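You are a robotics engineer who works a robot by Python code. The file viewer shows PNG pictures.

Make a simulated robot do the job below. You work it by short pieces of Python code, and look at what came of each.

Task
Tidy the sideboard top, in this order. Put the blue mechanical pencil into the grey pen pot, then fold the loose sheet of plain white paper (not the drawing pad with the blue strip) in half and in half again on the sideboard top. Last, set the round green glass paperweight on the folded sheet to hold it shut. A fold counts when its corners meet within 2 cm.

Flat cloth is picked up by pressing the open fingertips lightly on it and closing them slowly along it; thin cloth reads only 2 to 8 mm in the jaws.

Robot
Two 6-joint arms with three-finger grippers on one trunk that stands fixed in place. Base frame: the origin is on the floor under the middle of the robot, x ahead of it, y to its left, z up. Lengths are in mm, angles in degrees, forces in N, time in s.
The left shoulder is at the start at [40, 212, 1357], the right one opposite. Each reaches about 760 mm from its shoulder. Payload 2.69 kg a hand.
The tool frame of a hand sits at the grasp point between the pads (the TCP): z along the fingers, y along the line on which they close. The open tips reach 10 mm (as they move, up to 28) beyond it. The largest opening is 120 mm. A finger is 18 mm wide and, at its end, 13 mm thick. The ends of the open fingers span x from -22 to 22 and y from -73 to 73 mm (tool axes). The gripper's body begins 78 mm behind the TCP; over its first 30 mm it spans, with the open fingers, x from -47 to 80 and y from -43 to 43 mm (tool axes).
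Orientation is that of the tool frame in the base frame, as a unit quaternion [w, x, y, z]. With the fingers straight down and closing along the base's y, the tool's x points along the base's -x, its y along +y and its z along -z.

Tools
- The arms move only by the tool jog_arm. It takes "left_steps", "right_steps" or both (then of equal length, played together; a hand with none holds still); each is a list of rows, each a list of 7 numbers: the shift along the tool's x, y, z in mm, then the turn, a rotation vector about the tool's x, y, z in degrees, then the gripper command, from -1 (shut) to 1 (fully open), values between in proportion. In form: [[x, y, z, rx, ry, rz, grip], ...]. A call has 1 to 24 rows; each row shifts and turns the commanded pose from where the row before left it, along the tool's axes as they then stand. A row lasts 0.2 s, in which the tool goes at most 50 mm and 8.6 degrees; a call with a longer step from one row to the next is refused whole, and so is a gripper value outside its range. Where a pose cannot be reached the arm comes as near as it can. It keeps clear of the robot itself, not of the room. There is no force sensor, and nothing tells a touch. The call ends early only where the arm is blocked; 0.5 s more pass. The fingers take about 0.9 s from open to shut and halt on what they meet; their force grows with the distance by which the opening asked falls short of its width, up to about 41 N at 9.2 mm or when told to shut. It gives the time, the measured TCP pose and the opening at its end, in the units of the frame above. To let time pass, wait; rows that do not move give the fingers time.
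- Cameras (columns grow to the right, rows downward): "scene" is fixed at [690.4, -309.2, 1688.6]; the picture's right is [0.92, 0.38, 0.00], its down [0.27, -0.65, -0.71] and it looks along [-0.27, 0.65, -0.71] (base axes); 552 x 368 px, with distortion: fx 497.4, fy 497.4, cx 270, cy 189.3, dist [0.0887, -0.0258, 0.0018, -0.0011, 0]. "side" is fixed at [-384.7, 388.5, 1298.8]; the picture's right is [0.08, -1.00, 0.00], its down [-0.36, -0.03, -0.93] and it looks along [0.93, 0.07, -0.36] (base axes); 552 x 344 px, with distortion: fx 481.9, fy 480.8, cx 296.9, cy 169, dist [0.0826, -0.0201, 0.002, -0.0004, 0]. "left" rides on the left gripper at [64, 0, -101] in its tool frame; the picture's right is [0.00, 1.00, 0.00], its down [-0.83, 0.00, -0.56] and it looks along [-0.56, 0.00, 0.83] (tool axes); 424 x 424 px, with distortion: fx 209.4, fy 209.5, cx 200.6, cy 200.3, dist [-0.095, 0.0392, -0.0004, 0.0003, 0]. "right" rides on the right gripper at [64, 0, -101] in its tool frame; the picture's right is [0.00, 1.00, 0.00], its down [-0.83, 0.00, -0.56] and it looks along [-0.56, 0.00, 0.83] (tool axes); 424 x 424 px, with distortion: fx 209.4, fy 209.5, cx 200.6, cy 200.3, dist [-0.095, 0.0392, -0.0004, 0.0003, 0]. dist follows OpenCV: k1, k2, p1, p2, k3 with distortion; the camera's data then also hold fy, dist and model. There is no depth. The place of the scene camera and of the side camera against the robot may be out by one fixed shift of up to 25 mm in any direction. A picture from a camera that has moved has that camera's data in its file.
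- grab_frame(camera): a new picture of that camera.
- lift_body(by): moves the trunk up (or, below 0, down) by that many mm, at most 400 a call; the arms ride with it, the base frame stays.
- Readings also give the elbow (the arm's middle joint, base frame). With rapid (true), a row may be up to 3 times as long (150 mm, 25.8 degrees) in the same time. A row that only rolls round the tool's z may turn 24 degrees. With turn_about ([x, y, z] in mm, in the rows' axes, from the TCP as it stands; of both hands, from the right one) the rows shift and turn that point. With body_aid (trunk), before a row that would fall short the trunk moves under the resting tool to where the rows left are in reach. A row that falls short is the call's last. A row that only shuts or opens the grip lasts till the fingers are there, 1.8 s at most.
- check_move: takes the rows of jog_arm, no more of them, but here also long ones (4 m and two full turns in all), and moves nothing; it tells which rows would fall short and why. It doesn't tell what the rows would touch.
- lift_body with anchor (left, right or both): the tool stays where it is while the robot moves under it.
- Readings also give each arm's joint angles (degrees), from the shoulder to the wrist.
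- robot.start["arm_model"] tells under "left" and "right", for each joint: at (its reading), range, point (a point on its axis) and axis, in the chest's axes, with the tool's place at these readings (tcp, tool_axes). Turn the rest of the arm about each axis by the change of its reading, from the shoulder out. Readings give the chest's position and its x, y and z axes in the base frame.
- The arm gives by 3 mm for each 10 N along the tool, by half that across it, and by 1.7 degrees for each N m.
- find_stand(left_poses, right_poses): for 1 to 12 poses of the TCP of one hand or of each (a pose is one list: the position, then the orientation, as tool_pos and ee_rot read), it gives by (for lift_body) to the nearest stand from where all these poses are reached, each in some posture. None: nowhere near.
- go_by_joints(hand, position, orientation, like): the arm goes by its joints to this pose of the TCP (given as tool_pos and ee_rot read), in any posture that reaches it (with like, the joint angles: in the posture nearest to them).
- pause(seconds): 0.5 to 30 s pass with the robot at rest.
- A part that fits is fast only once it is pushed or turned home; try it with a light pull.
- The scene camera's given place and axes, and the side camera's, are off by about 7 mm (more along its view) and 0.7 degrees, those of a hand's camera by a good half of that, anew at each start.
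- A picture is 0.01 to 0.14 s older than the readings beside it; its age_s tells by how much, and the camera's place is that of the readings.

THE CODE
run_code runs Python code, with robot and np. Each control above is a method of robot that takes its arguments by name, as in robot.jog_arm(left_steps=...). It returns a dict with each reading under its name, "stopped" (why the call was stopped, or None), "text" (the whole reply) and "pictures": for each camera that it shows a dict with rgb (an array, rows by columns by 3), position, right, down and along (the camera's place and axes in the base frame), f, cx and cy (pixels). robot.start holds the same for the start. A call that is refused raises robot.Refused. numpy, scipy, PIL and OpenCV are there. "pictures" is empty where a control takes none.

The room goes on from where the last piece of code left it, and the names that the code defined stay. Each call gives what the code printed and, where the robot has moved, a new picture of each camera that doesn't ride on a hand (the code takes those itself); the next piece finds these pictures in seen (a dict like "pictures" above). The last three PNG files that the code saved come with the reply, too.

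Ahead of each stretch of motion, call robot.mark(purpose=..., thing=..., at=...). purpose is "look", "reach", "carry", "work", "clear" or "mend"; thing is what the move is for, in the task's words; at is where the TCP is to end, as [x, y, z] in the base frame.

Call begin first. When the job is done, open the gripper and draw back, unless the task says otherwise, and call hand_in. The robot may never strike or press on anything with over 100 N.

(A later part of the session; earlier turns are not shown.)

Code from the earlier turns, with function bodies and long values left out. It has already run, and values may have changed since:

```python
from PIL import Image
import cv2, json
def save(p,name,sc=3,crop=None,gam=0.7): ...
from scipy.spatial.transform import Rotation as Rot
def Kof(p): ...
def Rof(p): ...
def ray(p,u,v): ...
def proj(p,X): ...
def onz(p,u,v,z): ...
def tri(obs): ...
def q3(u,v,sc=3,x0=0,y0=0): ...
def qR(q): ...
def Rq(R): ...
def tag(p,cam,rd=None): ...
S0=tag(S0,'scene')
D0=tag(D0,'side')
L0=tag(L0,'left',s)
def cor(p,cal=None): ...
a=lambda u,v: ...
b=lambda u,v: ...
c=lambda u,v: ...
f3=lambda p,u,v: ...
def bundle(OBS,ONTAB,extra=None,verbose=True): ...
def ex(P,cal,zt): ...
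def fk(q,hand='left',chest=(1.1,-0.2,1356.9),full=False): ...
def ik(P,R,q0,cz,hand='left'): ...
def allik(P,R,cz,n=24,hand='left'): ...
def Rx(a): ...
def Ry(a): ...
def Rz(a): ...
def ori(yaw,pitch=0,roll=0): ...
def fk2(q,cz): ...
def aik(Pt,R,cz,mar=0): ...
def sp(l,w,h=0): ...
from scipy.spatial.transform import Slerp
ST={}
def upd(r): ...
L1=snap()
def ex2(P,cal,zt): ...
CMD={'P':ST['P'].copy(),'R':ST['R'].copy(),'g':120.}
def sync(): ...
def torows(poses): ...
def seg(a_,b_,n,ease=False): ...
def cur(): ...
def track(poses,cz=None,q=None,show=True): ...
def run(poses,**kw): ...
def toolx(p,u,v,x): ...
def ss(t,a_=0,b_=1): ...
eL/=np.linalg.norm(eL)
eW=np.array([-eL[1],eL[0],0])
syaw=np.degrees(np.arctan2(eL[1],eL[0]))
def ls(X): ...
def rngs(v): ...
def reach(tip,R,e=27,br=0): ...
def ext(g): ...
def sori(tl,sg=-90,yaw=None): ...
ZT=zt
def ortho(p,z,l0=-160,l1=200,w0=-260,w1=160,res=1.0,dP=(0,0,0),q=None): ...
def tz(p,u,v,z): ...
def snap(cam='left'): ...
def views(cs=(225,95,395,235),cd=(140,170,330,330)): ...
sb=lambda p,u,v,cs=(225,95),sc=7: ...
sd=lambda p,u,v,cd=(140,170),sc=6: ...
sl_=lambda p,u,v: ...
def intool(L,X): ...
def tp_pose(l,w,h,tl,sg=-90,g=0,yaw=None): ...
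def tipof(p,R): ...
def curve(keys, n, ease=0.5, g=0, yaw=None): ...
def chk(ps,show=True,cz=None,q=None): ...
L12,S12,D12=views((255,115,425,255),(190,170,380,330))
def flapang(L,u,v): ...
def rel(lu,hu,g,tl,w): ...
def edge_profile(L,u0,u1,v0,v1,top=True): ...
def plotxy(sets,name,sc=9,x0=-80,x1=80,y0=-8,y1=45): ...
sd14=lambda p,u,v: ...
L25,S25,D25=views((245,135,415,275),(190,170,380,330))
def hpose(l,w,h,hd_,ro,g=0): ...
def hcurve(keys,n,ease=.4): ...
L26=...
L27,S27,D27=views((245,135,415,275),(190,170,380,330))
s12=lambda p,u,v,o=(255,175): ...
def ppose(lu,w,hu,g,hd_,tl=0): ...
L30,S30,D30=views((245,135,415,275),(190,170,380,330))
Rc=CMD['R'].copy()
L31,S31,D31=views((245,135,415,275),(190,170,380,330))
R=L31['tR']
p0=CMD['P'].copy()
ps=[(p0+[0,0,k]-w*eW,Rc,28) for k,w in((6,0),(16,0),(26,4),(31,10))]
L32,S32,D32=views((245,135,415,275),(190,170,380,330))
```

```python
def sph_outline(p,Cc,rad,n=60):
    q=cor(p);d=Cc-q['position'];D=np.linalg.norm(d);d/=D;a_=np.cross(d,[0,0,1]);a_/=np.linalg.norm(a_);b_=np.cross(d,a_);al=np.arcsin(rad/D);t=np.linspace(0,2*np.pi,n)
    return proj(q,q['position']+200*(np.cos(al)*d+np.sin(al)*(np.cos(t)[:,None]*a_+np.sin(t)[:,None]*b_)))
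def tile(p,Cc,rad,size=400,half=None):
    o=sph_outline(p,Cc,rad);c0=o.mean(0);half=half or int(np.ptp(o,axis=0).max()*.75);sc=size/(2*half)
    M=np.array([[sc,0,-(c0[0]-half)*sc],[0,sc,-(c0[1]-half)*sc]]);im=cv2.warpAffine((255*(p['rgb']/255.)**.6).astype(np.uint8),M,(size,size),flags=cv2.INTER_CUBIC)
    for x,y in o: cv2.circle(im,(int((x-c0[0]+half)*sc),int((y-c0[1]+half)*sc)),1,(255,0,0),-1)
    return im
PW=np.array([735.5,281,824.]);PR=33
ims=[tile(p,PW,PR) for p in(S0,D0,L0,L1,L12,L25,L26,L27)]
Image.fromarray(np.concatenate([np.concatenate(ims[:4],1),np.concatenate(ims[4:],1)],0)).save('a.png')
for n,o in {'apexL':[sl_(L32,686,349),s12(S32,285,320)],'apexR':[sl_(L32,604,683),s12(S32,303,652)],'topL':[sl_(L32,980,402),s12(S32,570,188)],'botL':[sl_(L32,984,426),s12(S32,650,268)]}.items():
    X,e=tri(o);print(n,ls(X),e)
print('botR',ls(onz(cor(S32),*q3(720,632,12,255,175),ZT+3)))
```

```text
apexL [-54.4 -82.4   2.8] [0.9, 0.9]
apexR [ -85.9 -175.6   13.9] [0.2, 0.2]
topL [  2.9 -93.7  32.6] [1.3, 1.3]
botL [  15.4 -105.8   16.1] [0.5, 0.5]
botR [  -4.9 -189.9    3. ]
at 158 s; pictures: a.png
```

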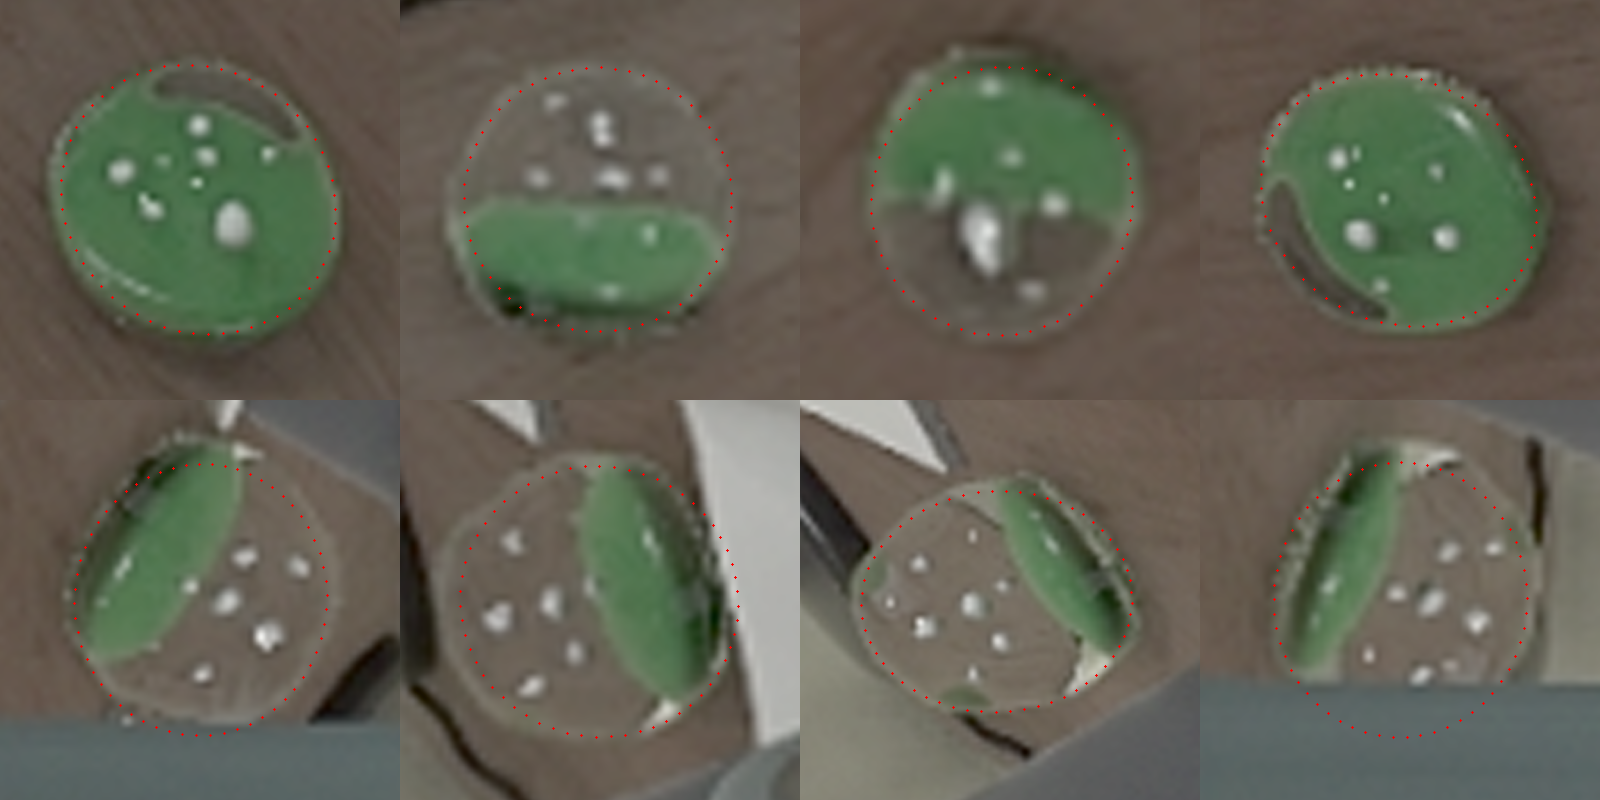

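```python
PW=np.array([734.5,282,ZT+23]);HD=13;PT=54;CZ2=1085
Rw=ori(HD,PT);hw=np.array([np.cos(np.radians(HD)),np.sin(np.radians(HD)),0])
OFF=np.array([3.5,0,16.])
Pw=PW-Rw@OFF;print(Pw,'lowest finger corner h',(Pw+Rw@[22,35,26])[2]-ZT,'body',(Pw+Rw@[80,0,-78])[2]-ZT,(Pw+Rw@[84,0,-101])[2]-ZT,aik(Pw,Rw,CZ2))
dz=ST['cz']-CZ2
Ppre=Pw-70*hw+[0,0,35+dz]
sync();p0,R0_,g0=cur();n=14;ps=[];sl=Slerp([0,1],Rot.from_matrix([R0_,Rw]))
for i in range(1,n+1):
    t=i/n;k=.25*ss(t)+.75*t;kk=.8*ss(t)+.2*t
    p=p0+(Ppre-p0)*kk;p[2]=p0[2]+(Ppre[2]-p0[2])*(.5*t+.5*ss(t))
    ps.append((p,sl(k).as_matrix(),g0+(96-g0)*ss(t,.2,1)))
chk(ps);print([ls(p[0]).round() for p in ps]);print(robot.check_move(left_steps=torows(ps))['text'])
for cz in(1085,1130,1160):
  for hd_ in(13,25,35,45):
    R=ori(hd_,PT);T=sp(-32,-143,26)-R@OFF;so=aik(T,R,cz)
    print(cz,hd_,[(q,ls(fk2(q,cz)[2]).round(),ls(fk2(q,cz)[3]).round()) for q in so])
```

```text
[723.9 279.6 832.7] lowest finger corner h 2.1553330811387923 body 16.362013645809043 26.64500647103614 [array([ 60.8,   3.2,   0. ,  34.7, -10.9, -42.7,  15.4])]
0 [378.4 417.3 864.8] [  17.7   42.7    0.    92.5   44.5 -106.   -49.9] dq 6 elb z 1024
1 [391.7 409.9 872.9] [  18.1   42.8    0.    93.9   45.7 -103.9  -44.6] dq 5 elb z 1025
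2 [410.1 399.8 882.6] [  19.6   41.6    0.    94.8   45.3 -102.2  -39.4] dq 5 elb z 1023
3 [432.4 387.4 893.6] [  21.8   39.3    0.    95.4   43.4 -100.8  -34.3] dq 5 elb z 1020
4 [457.7 373.4 905.5] [ 24.5  36.1   0.   95.5  40.1 -99.4 -29.5] dq 5 elb z 1017
5 [485.  358.3 918.1] [ 27.5  32.1   0.   95.   35.6 -97.8 -24.9] dq 5 elb z 1013
6 [513.3 342.6 930.9] [ 30.6  27.5   0.   94.   30.2 -95.7 -20.7] dq 5 elb z 1011
7 [541.6 326.9 943.8] [ 33.5  22.8   0.   92.3  24.2 -92.8 -16.6] dq 6 elb z 1011
8 [569.  311.8 956.3] [ 36.3  18.1   0.   89.9  17.9 -89.3 -12.5] dq 6 elb z 1012
9 [594.3 297.8 968.3] [ 38.8  13.7   0.   87.1  11.7 -85.   -8.2] dq 6 elb z 1016
10 [616.6 285.4 979.2] [ 41.    9.7   0.   84.1   5.8 -80.5  -3.6] dq 6 elb z 1021
11 [634.9 275.3 988.9] [ 42.7   6.4   0.   81.1   0.2 -76.    1.4] dq 6 elb z 1025
12 [648.3 267.9 997.1] [ 43.8   3.8   0.   78.9  -4.8 -72.    6.5] dq 5 elb z 1029
13 [ 655.7  263.8 1003.3] [ 44.1   1.9   0.   77.9  -9.3 -69.   11.4] dq 5 elb z 1030
True max step 34.8 6.8
[array([ -75., -117.,   67.]), array([ -70., -132.,   76.]), array([ -63., -152.,   85.]), array([ -55., -176.,   96.]), array([ -45., -203.,  108.]), array([ -35., -233.,  121.]), array([ -25., -263.,  133.]), array([ -15., -294.,  146.]), array([  -4., -324.,  159.]), array([   5., -351.,  171.]), array([  13., -375.,  182.]), array([  20., -395.,  191.]), array([  25., -410.,  200.]), array([  27., -418.,  206.])]
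every row is in reach
1085 13 []
1085 25 [(array([ -8. ,  56.7,   0. , 129.6,  12.9, -74.2,  59.1]), array([-294.,  135.,  124.]), array([-213.,  -87.,  168.])), (array([-50.3, 123.3,   0. , 129.6,   1.9, -62.6, 139.4]), array([-193.,   44.,  369.]), array([-213.,  -87.,  168.]))]
1085 35 [(array([  0.7,  41.1,   0. , 129.4,   2.4, -88.4,  51.4]), array([-311.,   79.,   67.]), array([-220., -119.,  168.])), (array([-55.5, 138.9,   0. , 129.4,  13.1, -68.4, 156.7]), array([-187.,  -33.,  390.]), array([-220., -119.,  168.]))]
1085 45 [(array([  7.3,  28.4,   0. , 126.9, -11.1, -96.7,  46.1]), array([-324.,   20.,   35.]), array([-221., -152.,  168.]))]
1130 13 [(array([-20.1,  63.7,   0. , 121.2,  13.1, -49. ,  59.7]), array([-300.,  164.,  201.]), array([-197.,  -51.,  168.])), (array([-58.3, 116.3,   0. , 121.2, -18. , -52.1, 139.7]), array([-194.,   68.,  377.]), array([-197.,  -51.,  168.])), (array([-58.3, 116.3,   0. , 121.2, 162. ,  52.1, -40.3]), array([-194.,   68.,  377.]), array([-197.,  -51.,  168.]))]
1130 25 [(array([-10.6,  47.9,   0. , 123.9,   6.2, -67.7,  54. ]), array([-323.,  124.,  134.]), array([-213.,  -87.,  168.])), (array([-64.4, 132.1,   0. , 123.9,  -4.6, -65.9, 155.1]), array([-177.,   -9.,  392.]), array([-213.,  -87.,  168.]))]
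1130 35 [(array([ -3.8,  35.7,   0. , 123.7,  -3.5, -79.2,  50.5]), array([-339.,   76.,   93.]), array([-220., -119.,  168.]))]
1130 45 [(array([  2.2,  25.1,   0. , 121.4, -15. , -86.8,  48.4]), array([-351.,   24.,   68.]), array([-221., -152.,  168.]))]
1160 13 [(array([-18.6,  55.2,   0. , 116.7,  11.7, -46.4,  51.7]), array([-321.,  154.,  195.]), array([-197.,  -51.,  168.]))]
1160 25 [(array([-11.6,  42.6,   0. , 119.3,   2.5, -62.5,  51.2]), array([-342.,  115.,  145.]), array([-213.,  -87.,  168.]))]
1160 35 [(array([ -5.8,  32.1,   0. , 119.1,  -7.1, -72.8,  50.2]), array([-356.,   71.,  113.]), array([-220., -119.,  168.]))]
1160 45 [(array([ -0.3,  22.9,   0. , 116.8, -17.7, -80.2,  50.1]), array([-367.,   24.,   92.]), array([-221., -152.,  168.])), (array([  -0.3,   22.9,    0. ,  116.8,  162.3,   80.2, -129.9]), array([-367.,   24.,   92.]), array([-221., -152.,  168.]))]
at 159 s; pictures: scene, side
```

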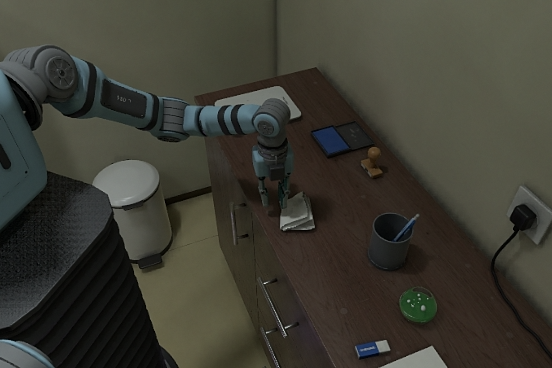

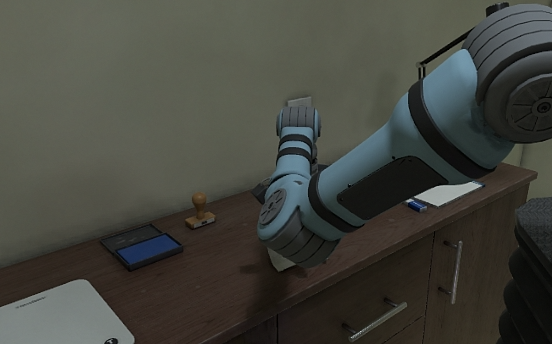

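```python
robot.mark(purpose='reach',thing='green glass paperweight',at=[float(x) for x in Pw])
r=run(ps)
L33=snap();S33=snap('scene');D33=snap('side')
r=robot.lift_body(by=-float(dz));upd(r)
L34=snap();S34=snap('scene');D34=snap('side');print(L34['tp'])
save(L34,'a.png',3);save(S34,'b.png',12,(255,175,345,255));save(D34,'c.png',12,(240,215,340,295))
```

```text
t 162.2 P [ 658.2  263.4 1003.6] gap 95.7 q [ 44.5   1.6   0.   77.1  -9.6 -68.7  11.5] cz 1220.6 stopped None
 err [ 2.5 -0.4  0.3] [ 0.1 -0.   0. ]
t 164.4 P [657.2 263.8 869.9] gap 95.7 q [ 44.4   1.7   0.   77.3  -9.6 -68.7  11.4] cz 1088.7 stopped None
[656.4 262.3 869.9]
at 164 s; pictures: scene, side, a.png, b.png, c.png
```

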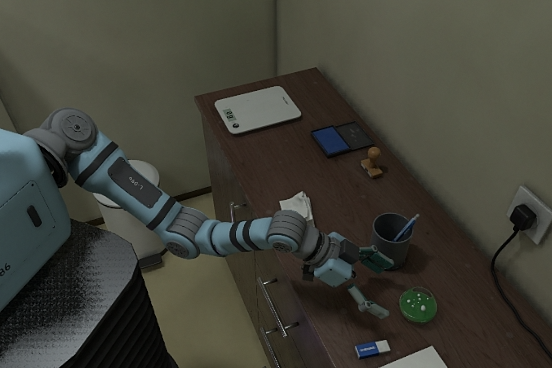

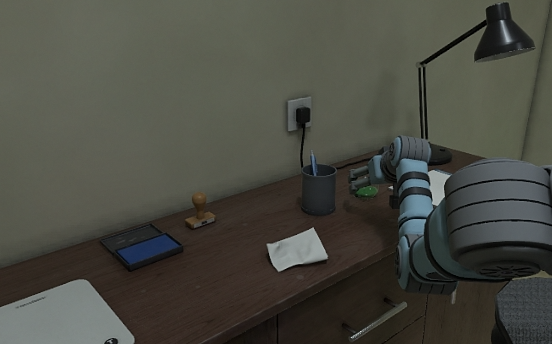

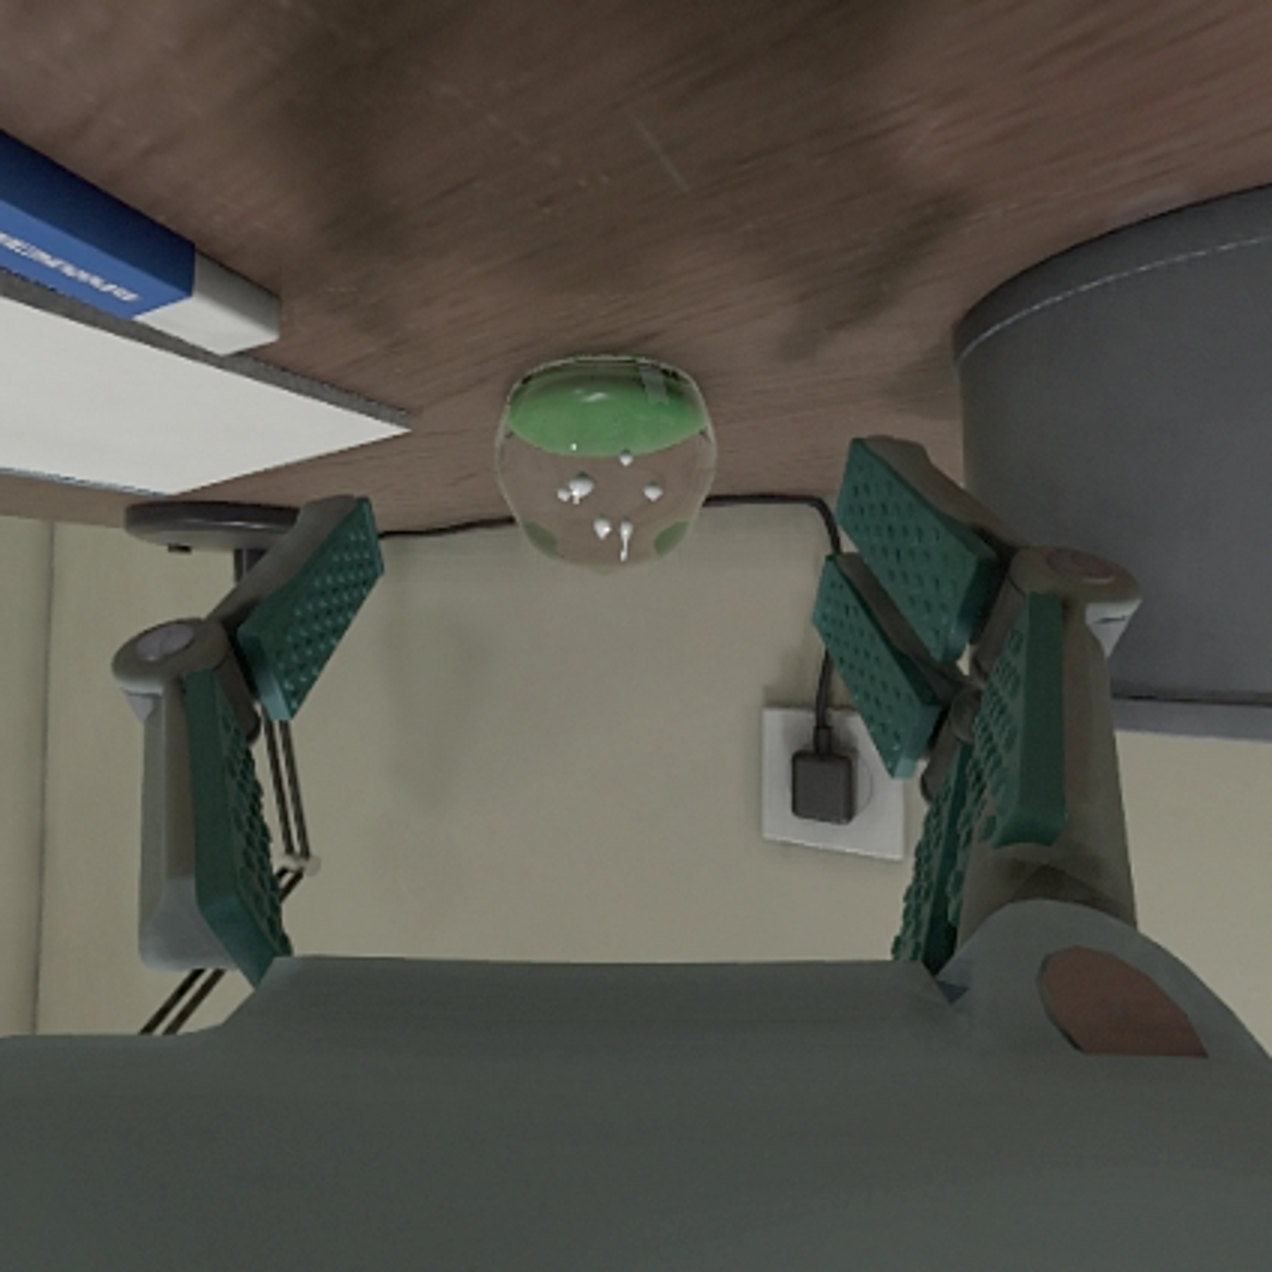

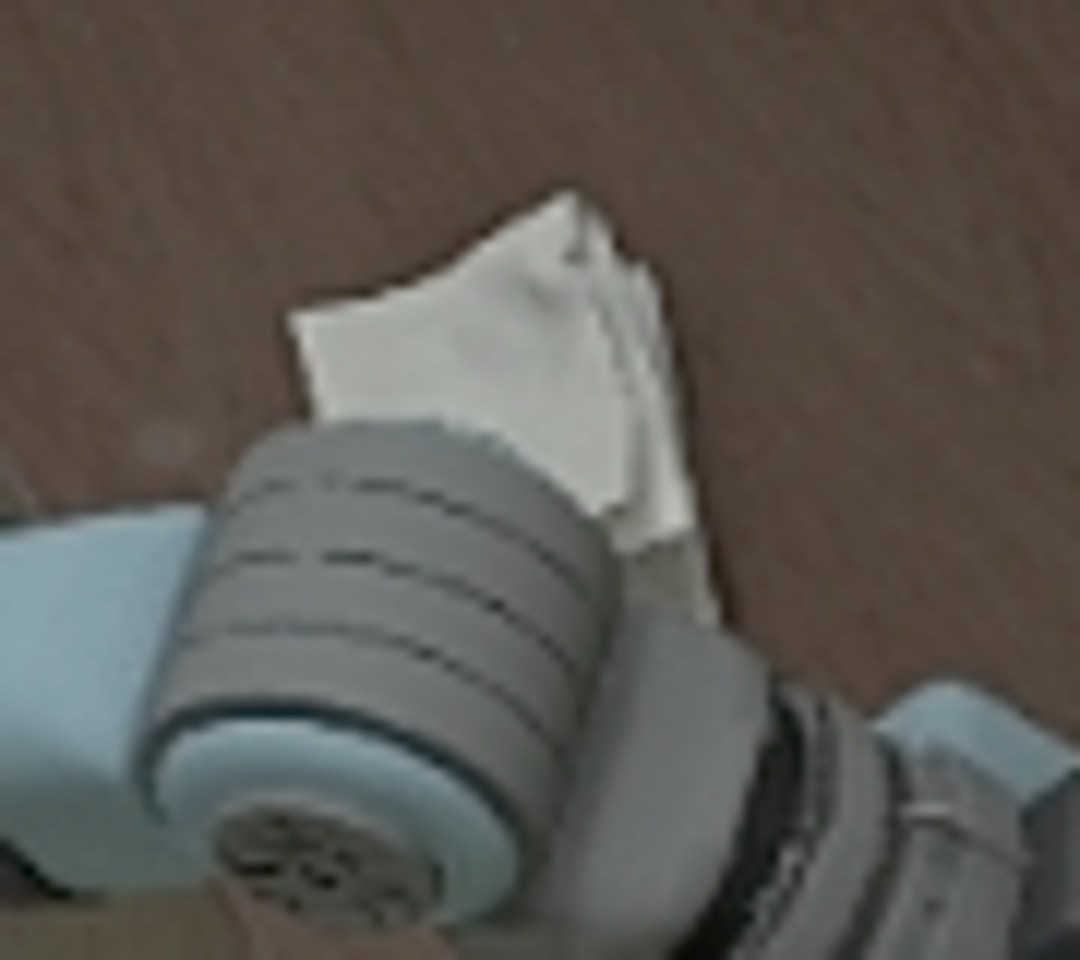

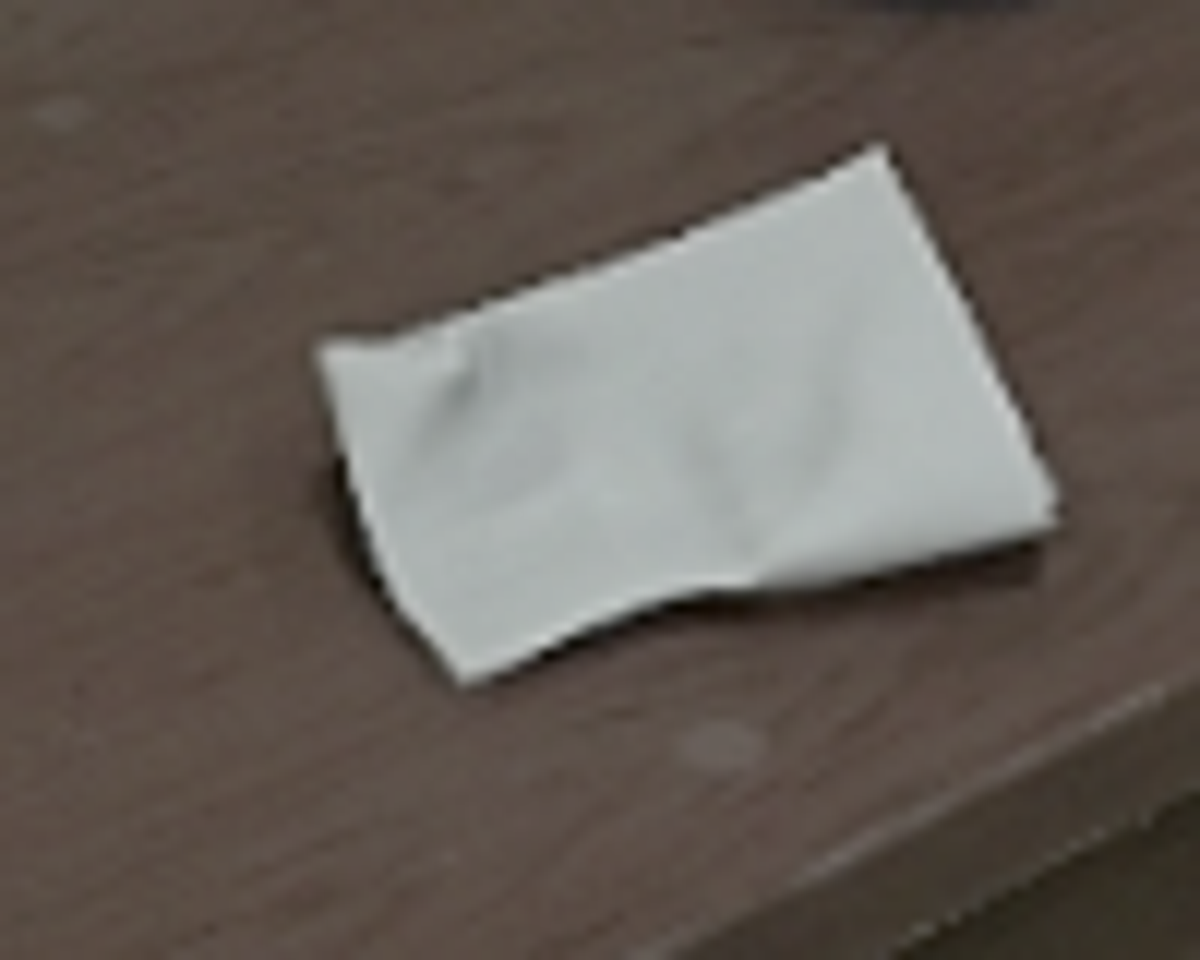

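```python
def onplane(p,u,v,P0,nn):
    o,d=ray(cor(p),*q3(u,v));return o+d*((P0-o)@nn)/(d@nn)
lat=np.array([-hw[1],hw[0],0])
for nm,uv in(('left',(496,462)),('right',(718,455)),('top',(607,572)),('baseL',(518,385)),('baseR',(694,380))):
    X=onplane(L34,*uv,PW,hw);print(nm,round((X-PW)@lat,1),round(X[2]-ZT,1))
X=onz(cor(L34),*q3(607,355),ZT+1);print('front of base',(X-PW)@hw)
ims=[tile(p,np.r_[PW[:2],ZT+26],34.5,500) for p in(L33,L34,L1)]
Image.fromarray(np.concatenate(ims,1)).save('a.png')
sd12=lambda p,u,v:(cor(p),*q3(u,v,12,240,215))
for n,o in {'apexL':[sd12(D34,462,688),s12(S32,288,318)],'apexR':[sd12(D34,1060,505),s12(S32,303,652)],'topL':[sd12(D34,315,342),s12(S32,570,188)],'topR':[sd12(D34,882,142),s12(S32,632,497)]}.items():
    X,e=tri(o);print(n,ls(X),e)
```

```text
left -35.7 27.5
right 35.0 25.1
top -0.4 62.6
baseL -29.0 2.2
baseR 27.7 0.4
front of base -19.62631510021147
apexL [-53.8 -80.8   2. ] [0.5, 0.5]
apexR [ -84.8 -174.8   13.6] [0.8, 0.8]
topL [  2.4 -93.2  32.1] [0.7, 0.7]
topR [ -24.1 -188.2   48.1] [0.4, 0.4]
at 164 s; pictures: a.png
```

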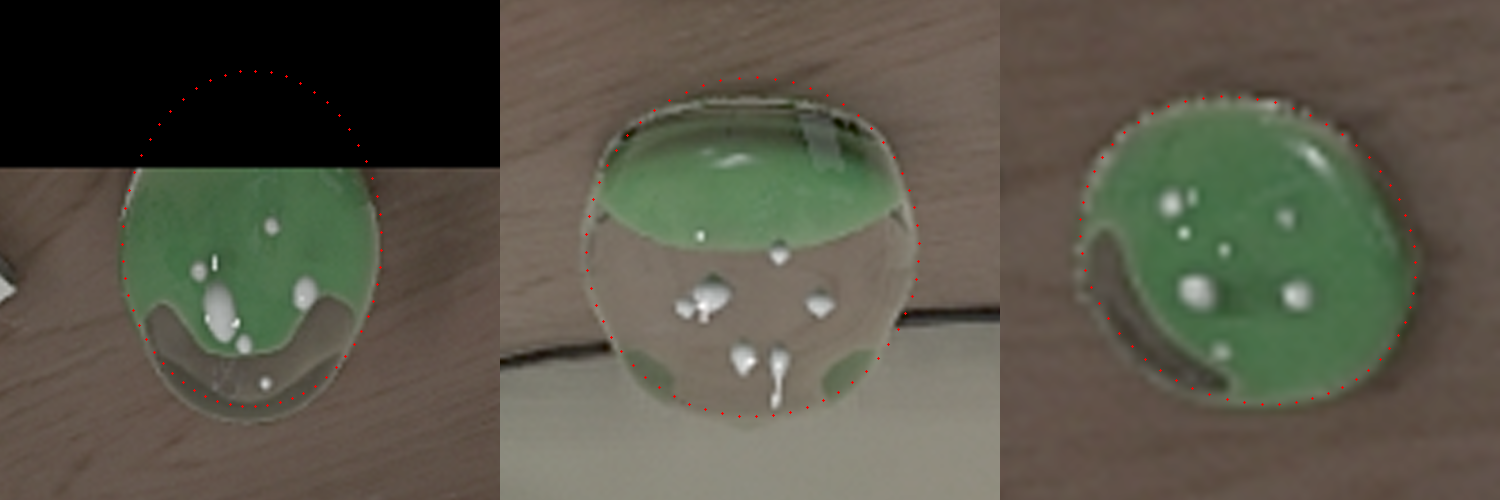

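```python
PW=np.r_[PW[:2],ZT+26]+1.5*hw-0.4*lat;OFF=np.array([2.5,0,14.5]);Pw=PW-Rw@OFF
print(Pw,'lowest',(Pw+Rw@[22,35,25])[2]-ZT,'body',(Pw+Rw@[80,0,-78])[2]-ZT)
CMD['P']=(ST['P']+L34['tp'])/2;CMD['R']=Rw.copy()
p0=CMD['P'].copy();n=6;ps=[]
for i in range(1,n+1):
    t=i/n;k=.5*t+.5*ss(t);ps.append((p0+(Pw-p0)*k,Rw,96-6*t))
chk(ps)
r=run(ps);L35=snap();print(L35['tp']-Pw);save(L35,'a.png',2)
S35=snap('scene');save(S35,'b.png',8,(340,240,470,350))
```

```text
[726.1 279.6 834. ] lowest 4.052423460617547 body 17.671318772995278
0 [665.1 265.1 865.6] [ 45.5   2.    0.   73.6  -9.3 -66.1  11.8] dq 4 elb z 903
1 [677.3 268.  859.3] [ 47.6   2.3   0.   67.7  -9.3 -62.3  12.3] dq 6 elb z 912
2 [691.4 271.4 851.9] [ 50.5   2.6   0.   60.   -9.4 -57.6  12.9] dq 8 elb z 924
3 [705.5 274.7 844.6] [ 54.    2.8   0.   51.   -9.7 -52.1  13.7] dq 9 elb z 939
4 [717.7 277.6 838.3] [ 58.1   3.    0.   41.  -10.4 -46.2  14.7] dq 10 elb z 957
5 [726.1 279.6 834. ] [ 62.1   3.1   0.   31.5 -11.4 -40.8  15.9] dq 9 elb z 976
True max step 16.2 0.0
t 166.2 P [725.5 278.4 834.3] gap 89.6 q [ 61.5   2.8   0.   32.6 -12.1 -41.2  16.3] cz 1088.7 stopped None
 err [-0.6 -1.2  0.3] [ 0.4 -0.2  0.2]
[ 0.1 -1.1 -1. ]
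at 166 s; pictures: scene, side, a.png, b.png
```

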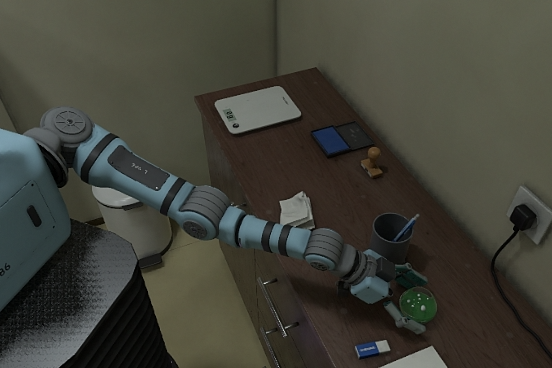

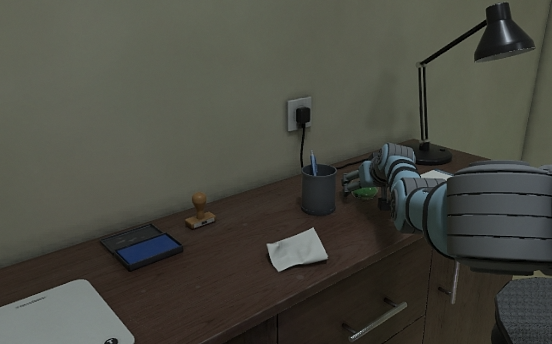

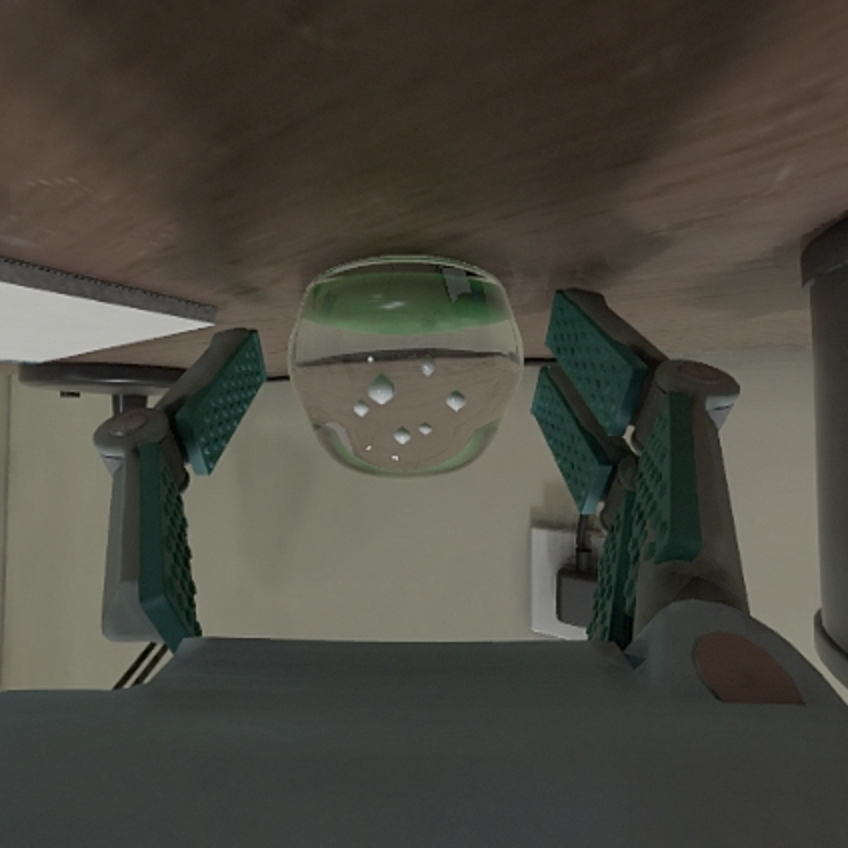

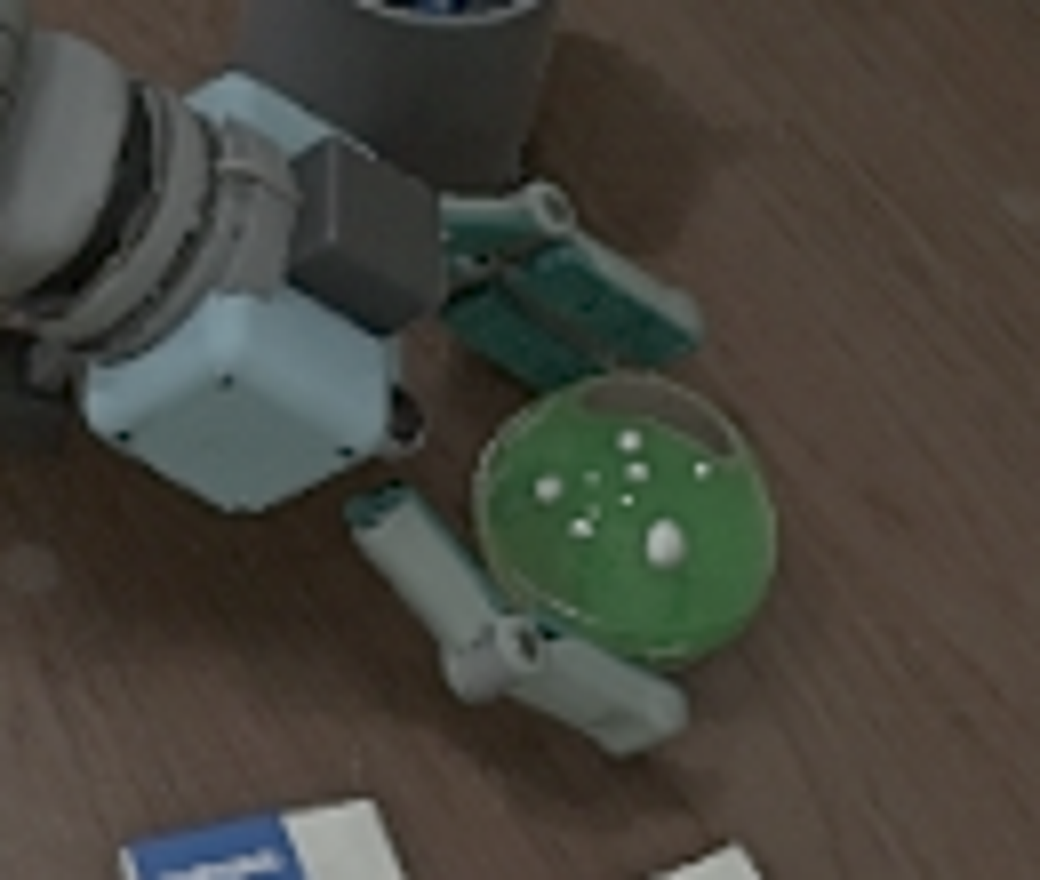

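```python
# check the centre from the silhouette
o1,d1=ray(cor(L35),*q3(289,357,2));o2,d2=ray(cor(L35),*q3(523,360,2));ang=np.arccos(d1@d2)/2;dm=(d1+d2)/np.linalg.norm(d1+d2)
Cc=o1+dm*35/np.sin(ang);print(Cc,intool(L35,Cc))
p0=CMD['P'].copy()
r=run([(p0,Rw,78),(p0,Rw,56)])
L36=snap();save(L36,'a.png',2);print(L36['tp'])
```

```text
[738.  282.2 822.2] [ 1.5  0.8 16.3]
t 167.2 P [726.1 279.1 833.4] gap 69.4 q [ 61.8   2.8   0.   32.  -12.3 -40.8  16.4] cz 1088.7 stopped None
 err [ 0.  -0.5 -0.6] [ 0.5 -0.2  0.3]
[726.7 278.8 832.9]
at 167 s; pictures: scene, side, a.png
```

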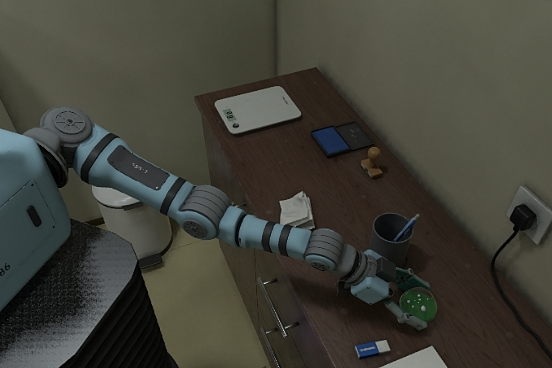

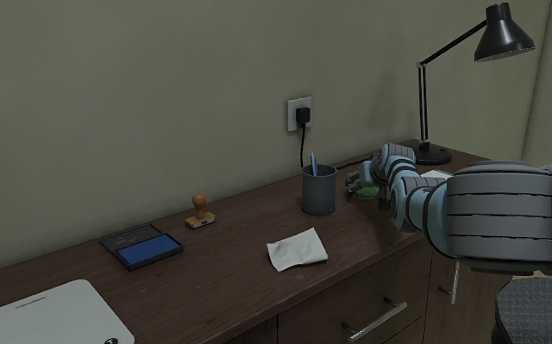

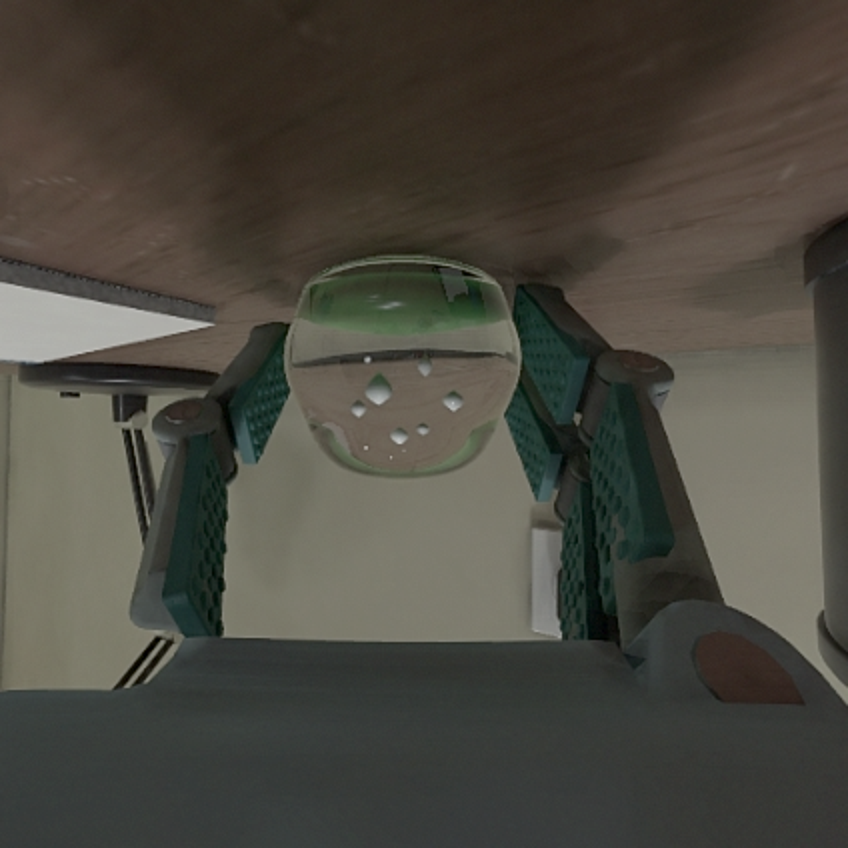

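```python
from scipy.interpolate import PchipInterpolator
OFFW=np.array([1.5,0,16.]);ZG=(ST['P'][2]+L36['tp'][2])/2
HC=ZG+(Rw@OFFW)[2]-ZT;print('centre height when standing',HC)
def wpose(l,w,hb,hd_,g=56):
    R=ori(hd_,PT);return (sp(l,w,HC+hb)-R@OFFW,R,g)
robot.mark(purpose='carry',thing='green glass paperweight',at=[float(x) for x in wpose(-27,-145,3,30)[0]])
r=robot.lift_body(by=68);upd(r);L37=snap()
CMD['P']=(ST['P']+L37['tp'])/2
c0=ls(CMD['P']+Rw@OFFW);print(c0)
K=np.array([(c0[0],c0[1],c0[2]-HC,HD),(25,-415,70,16),(-25,-325,70,22),(-40,-225,68,27),(-39,-143,60,30)])
u=np.r_[0,np.cumsum(np.linalg.norm(np.diff(K[:,:3],axis=0),axis=1))];f=PchipInterpolator(u/u[-1],K);n=15
ps=[wpose(*f(.25*i/n+.75*ss(i/n))) for i in range(1,n+1)]
qs=chk(ps);print(robot.check_move(left_steps=torows(ps))['text']);save(L37,'a.png',2)
```

```text
centre height when standing 25.099097666342004
t 168.6 P [726.  277.8 899.6] gap 69.4 q [ 61.3   2.8   0.   33.1 -12.  -41.5  16.2] cz 1154.3 stopped None
[  99.7 -459.7   91.3]
0 [715.9 274.3 900. ] [ 57.3   2.6   0.   41.7 -11.3 -46.3  15.6] dq 9 elb z 1019
1 [699.6 268.7 901. ] [ 51.9   1.9   0.   53.1 -11.6 -52.4  15.4] dq 11 elb z 995
2 [677.8 263.4 902.2] [ 46.4   1.    0.   64.6 -12.5 -58.5  15.4] dq 11 elb z 972
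3 [652.5 260.6 903. ] [ 41.    0.2   0.   75.3 -13.6 -64.   15.3] dq 11 elb z 951
4 [625.1 262.3 903.2] [ 35.9  -0.1   0.   85.1 -14.7 -68.8  15.4] dq 10 elb z 933
5 [593.3 269.6 903.2] [ 30.6   0.2   0.   95.  -15.5 -73.7  15.8] dq 10 elb z 916
6 [560.8 282.6 903.2] [ 25.6   1.7   0.  104.  -15.6 -78.1  16.7] dq 9 elb z 902
7 [532.5 300.  903.1] [ 21.3   4.8   0.  111.1 -14.2 -81.6  18.5] dq 7 elb z 892
8 [505.4 319.6 902.6] [ 17.1   9.4   0.  117.2 -11.8 -84.5  21.5] dq 6 elb z 886
9 [480.6 340.5 901.8] [ 13.   15.5   0.  122.1  -8.4 -86.6  26.1] dq 6 elb z 885
10 [460.1 361.6 900.8] [  9.   22.6   0.  125.5  -4.4 -87.2  32. ] dq 7 elb z 891
11 [442.7 380.8 898.8] [  4.8  30.    0.  127.8  -0.6 -86.5  38.6] dq 7 elb z 904
12 [428.4 396.8 896.5] [  0.6  36.9   0.  129.2   2.5 -84.7  45.2] dq 7 elb z 920
13 [417.9 409.  894.4] [ -3.   42.6   0.  129.9   4.5 -82.7  50.9] dq 6 elb z 937
14 [411.5 416.4 893.2] [ -5.5  46.3   0.  130.3   5.6 -81.1  54.7] dq 4 elb z 950
True max step 34.9 2.1
every row is in reach
at 169 s; pictures: scene, side, a.png
```

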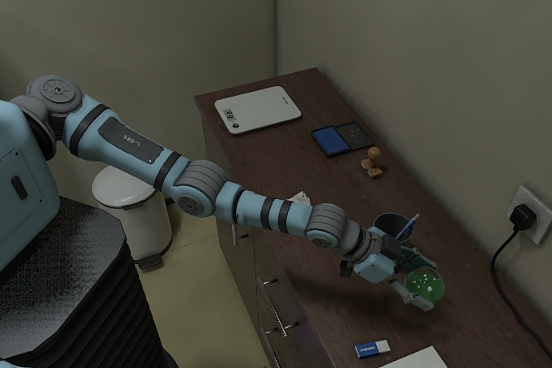

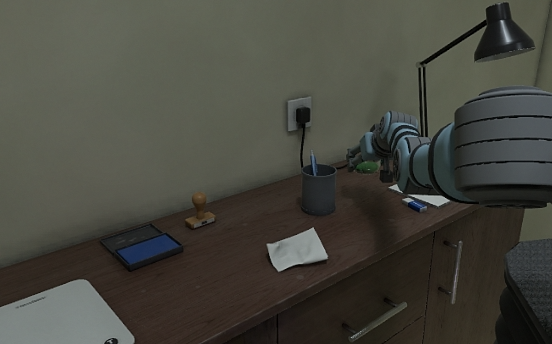

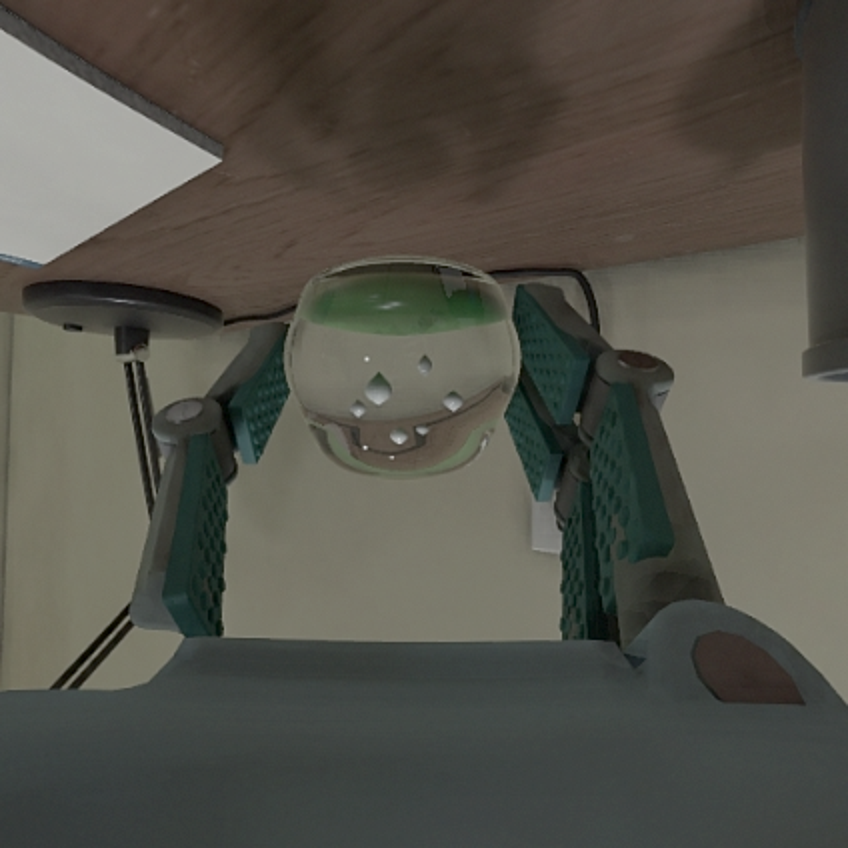

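```python
r=run(ps)
L38,S38,D38=views((245,135,415,275),(190,170,380,330));save(S38,'b.png',12,(255,165,345,245));save(D38,'c.png',12,(240,200,340,280))
print(ls(L38['tp']+L38['tR']@OFFW))
```

```text
t 172.0 P [410.7 418.6 893.4] gap 69.4 q [ -5.8  46.9   0.  130.6   5.5 -81.2  54.9] cz 1154.8 stopped None
 err [-0.8  2.2  0.2] [ 0.3  0.2 -0. ]
tp [409.9 417.8 893.6] [ -51.1 -138.2   96.1]
[ -39.3 -140.7   85.5]
at 172 s; pictures: scene, side, a.png, b.png, c.png
```

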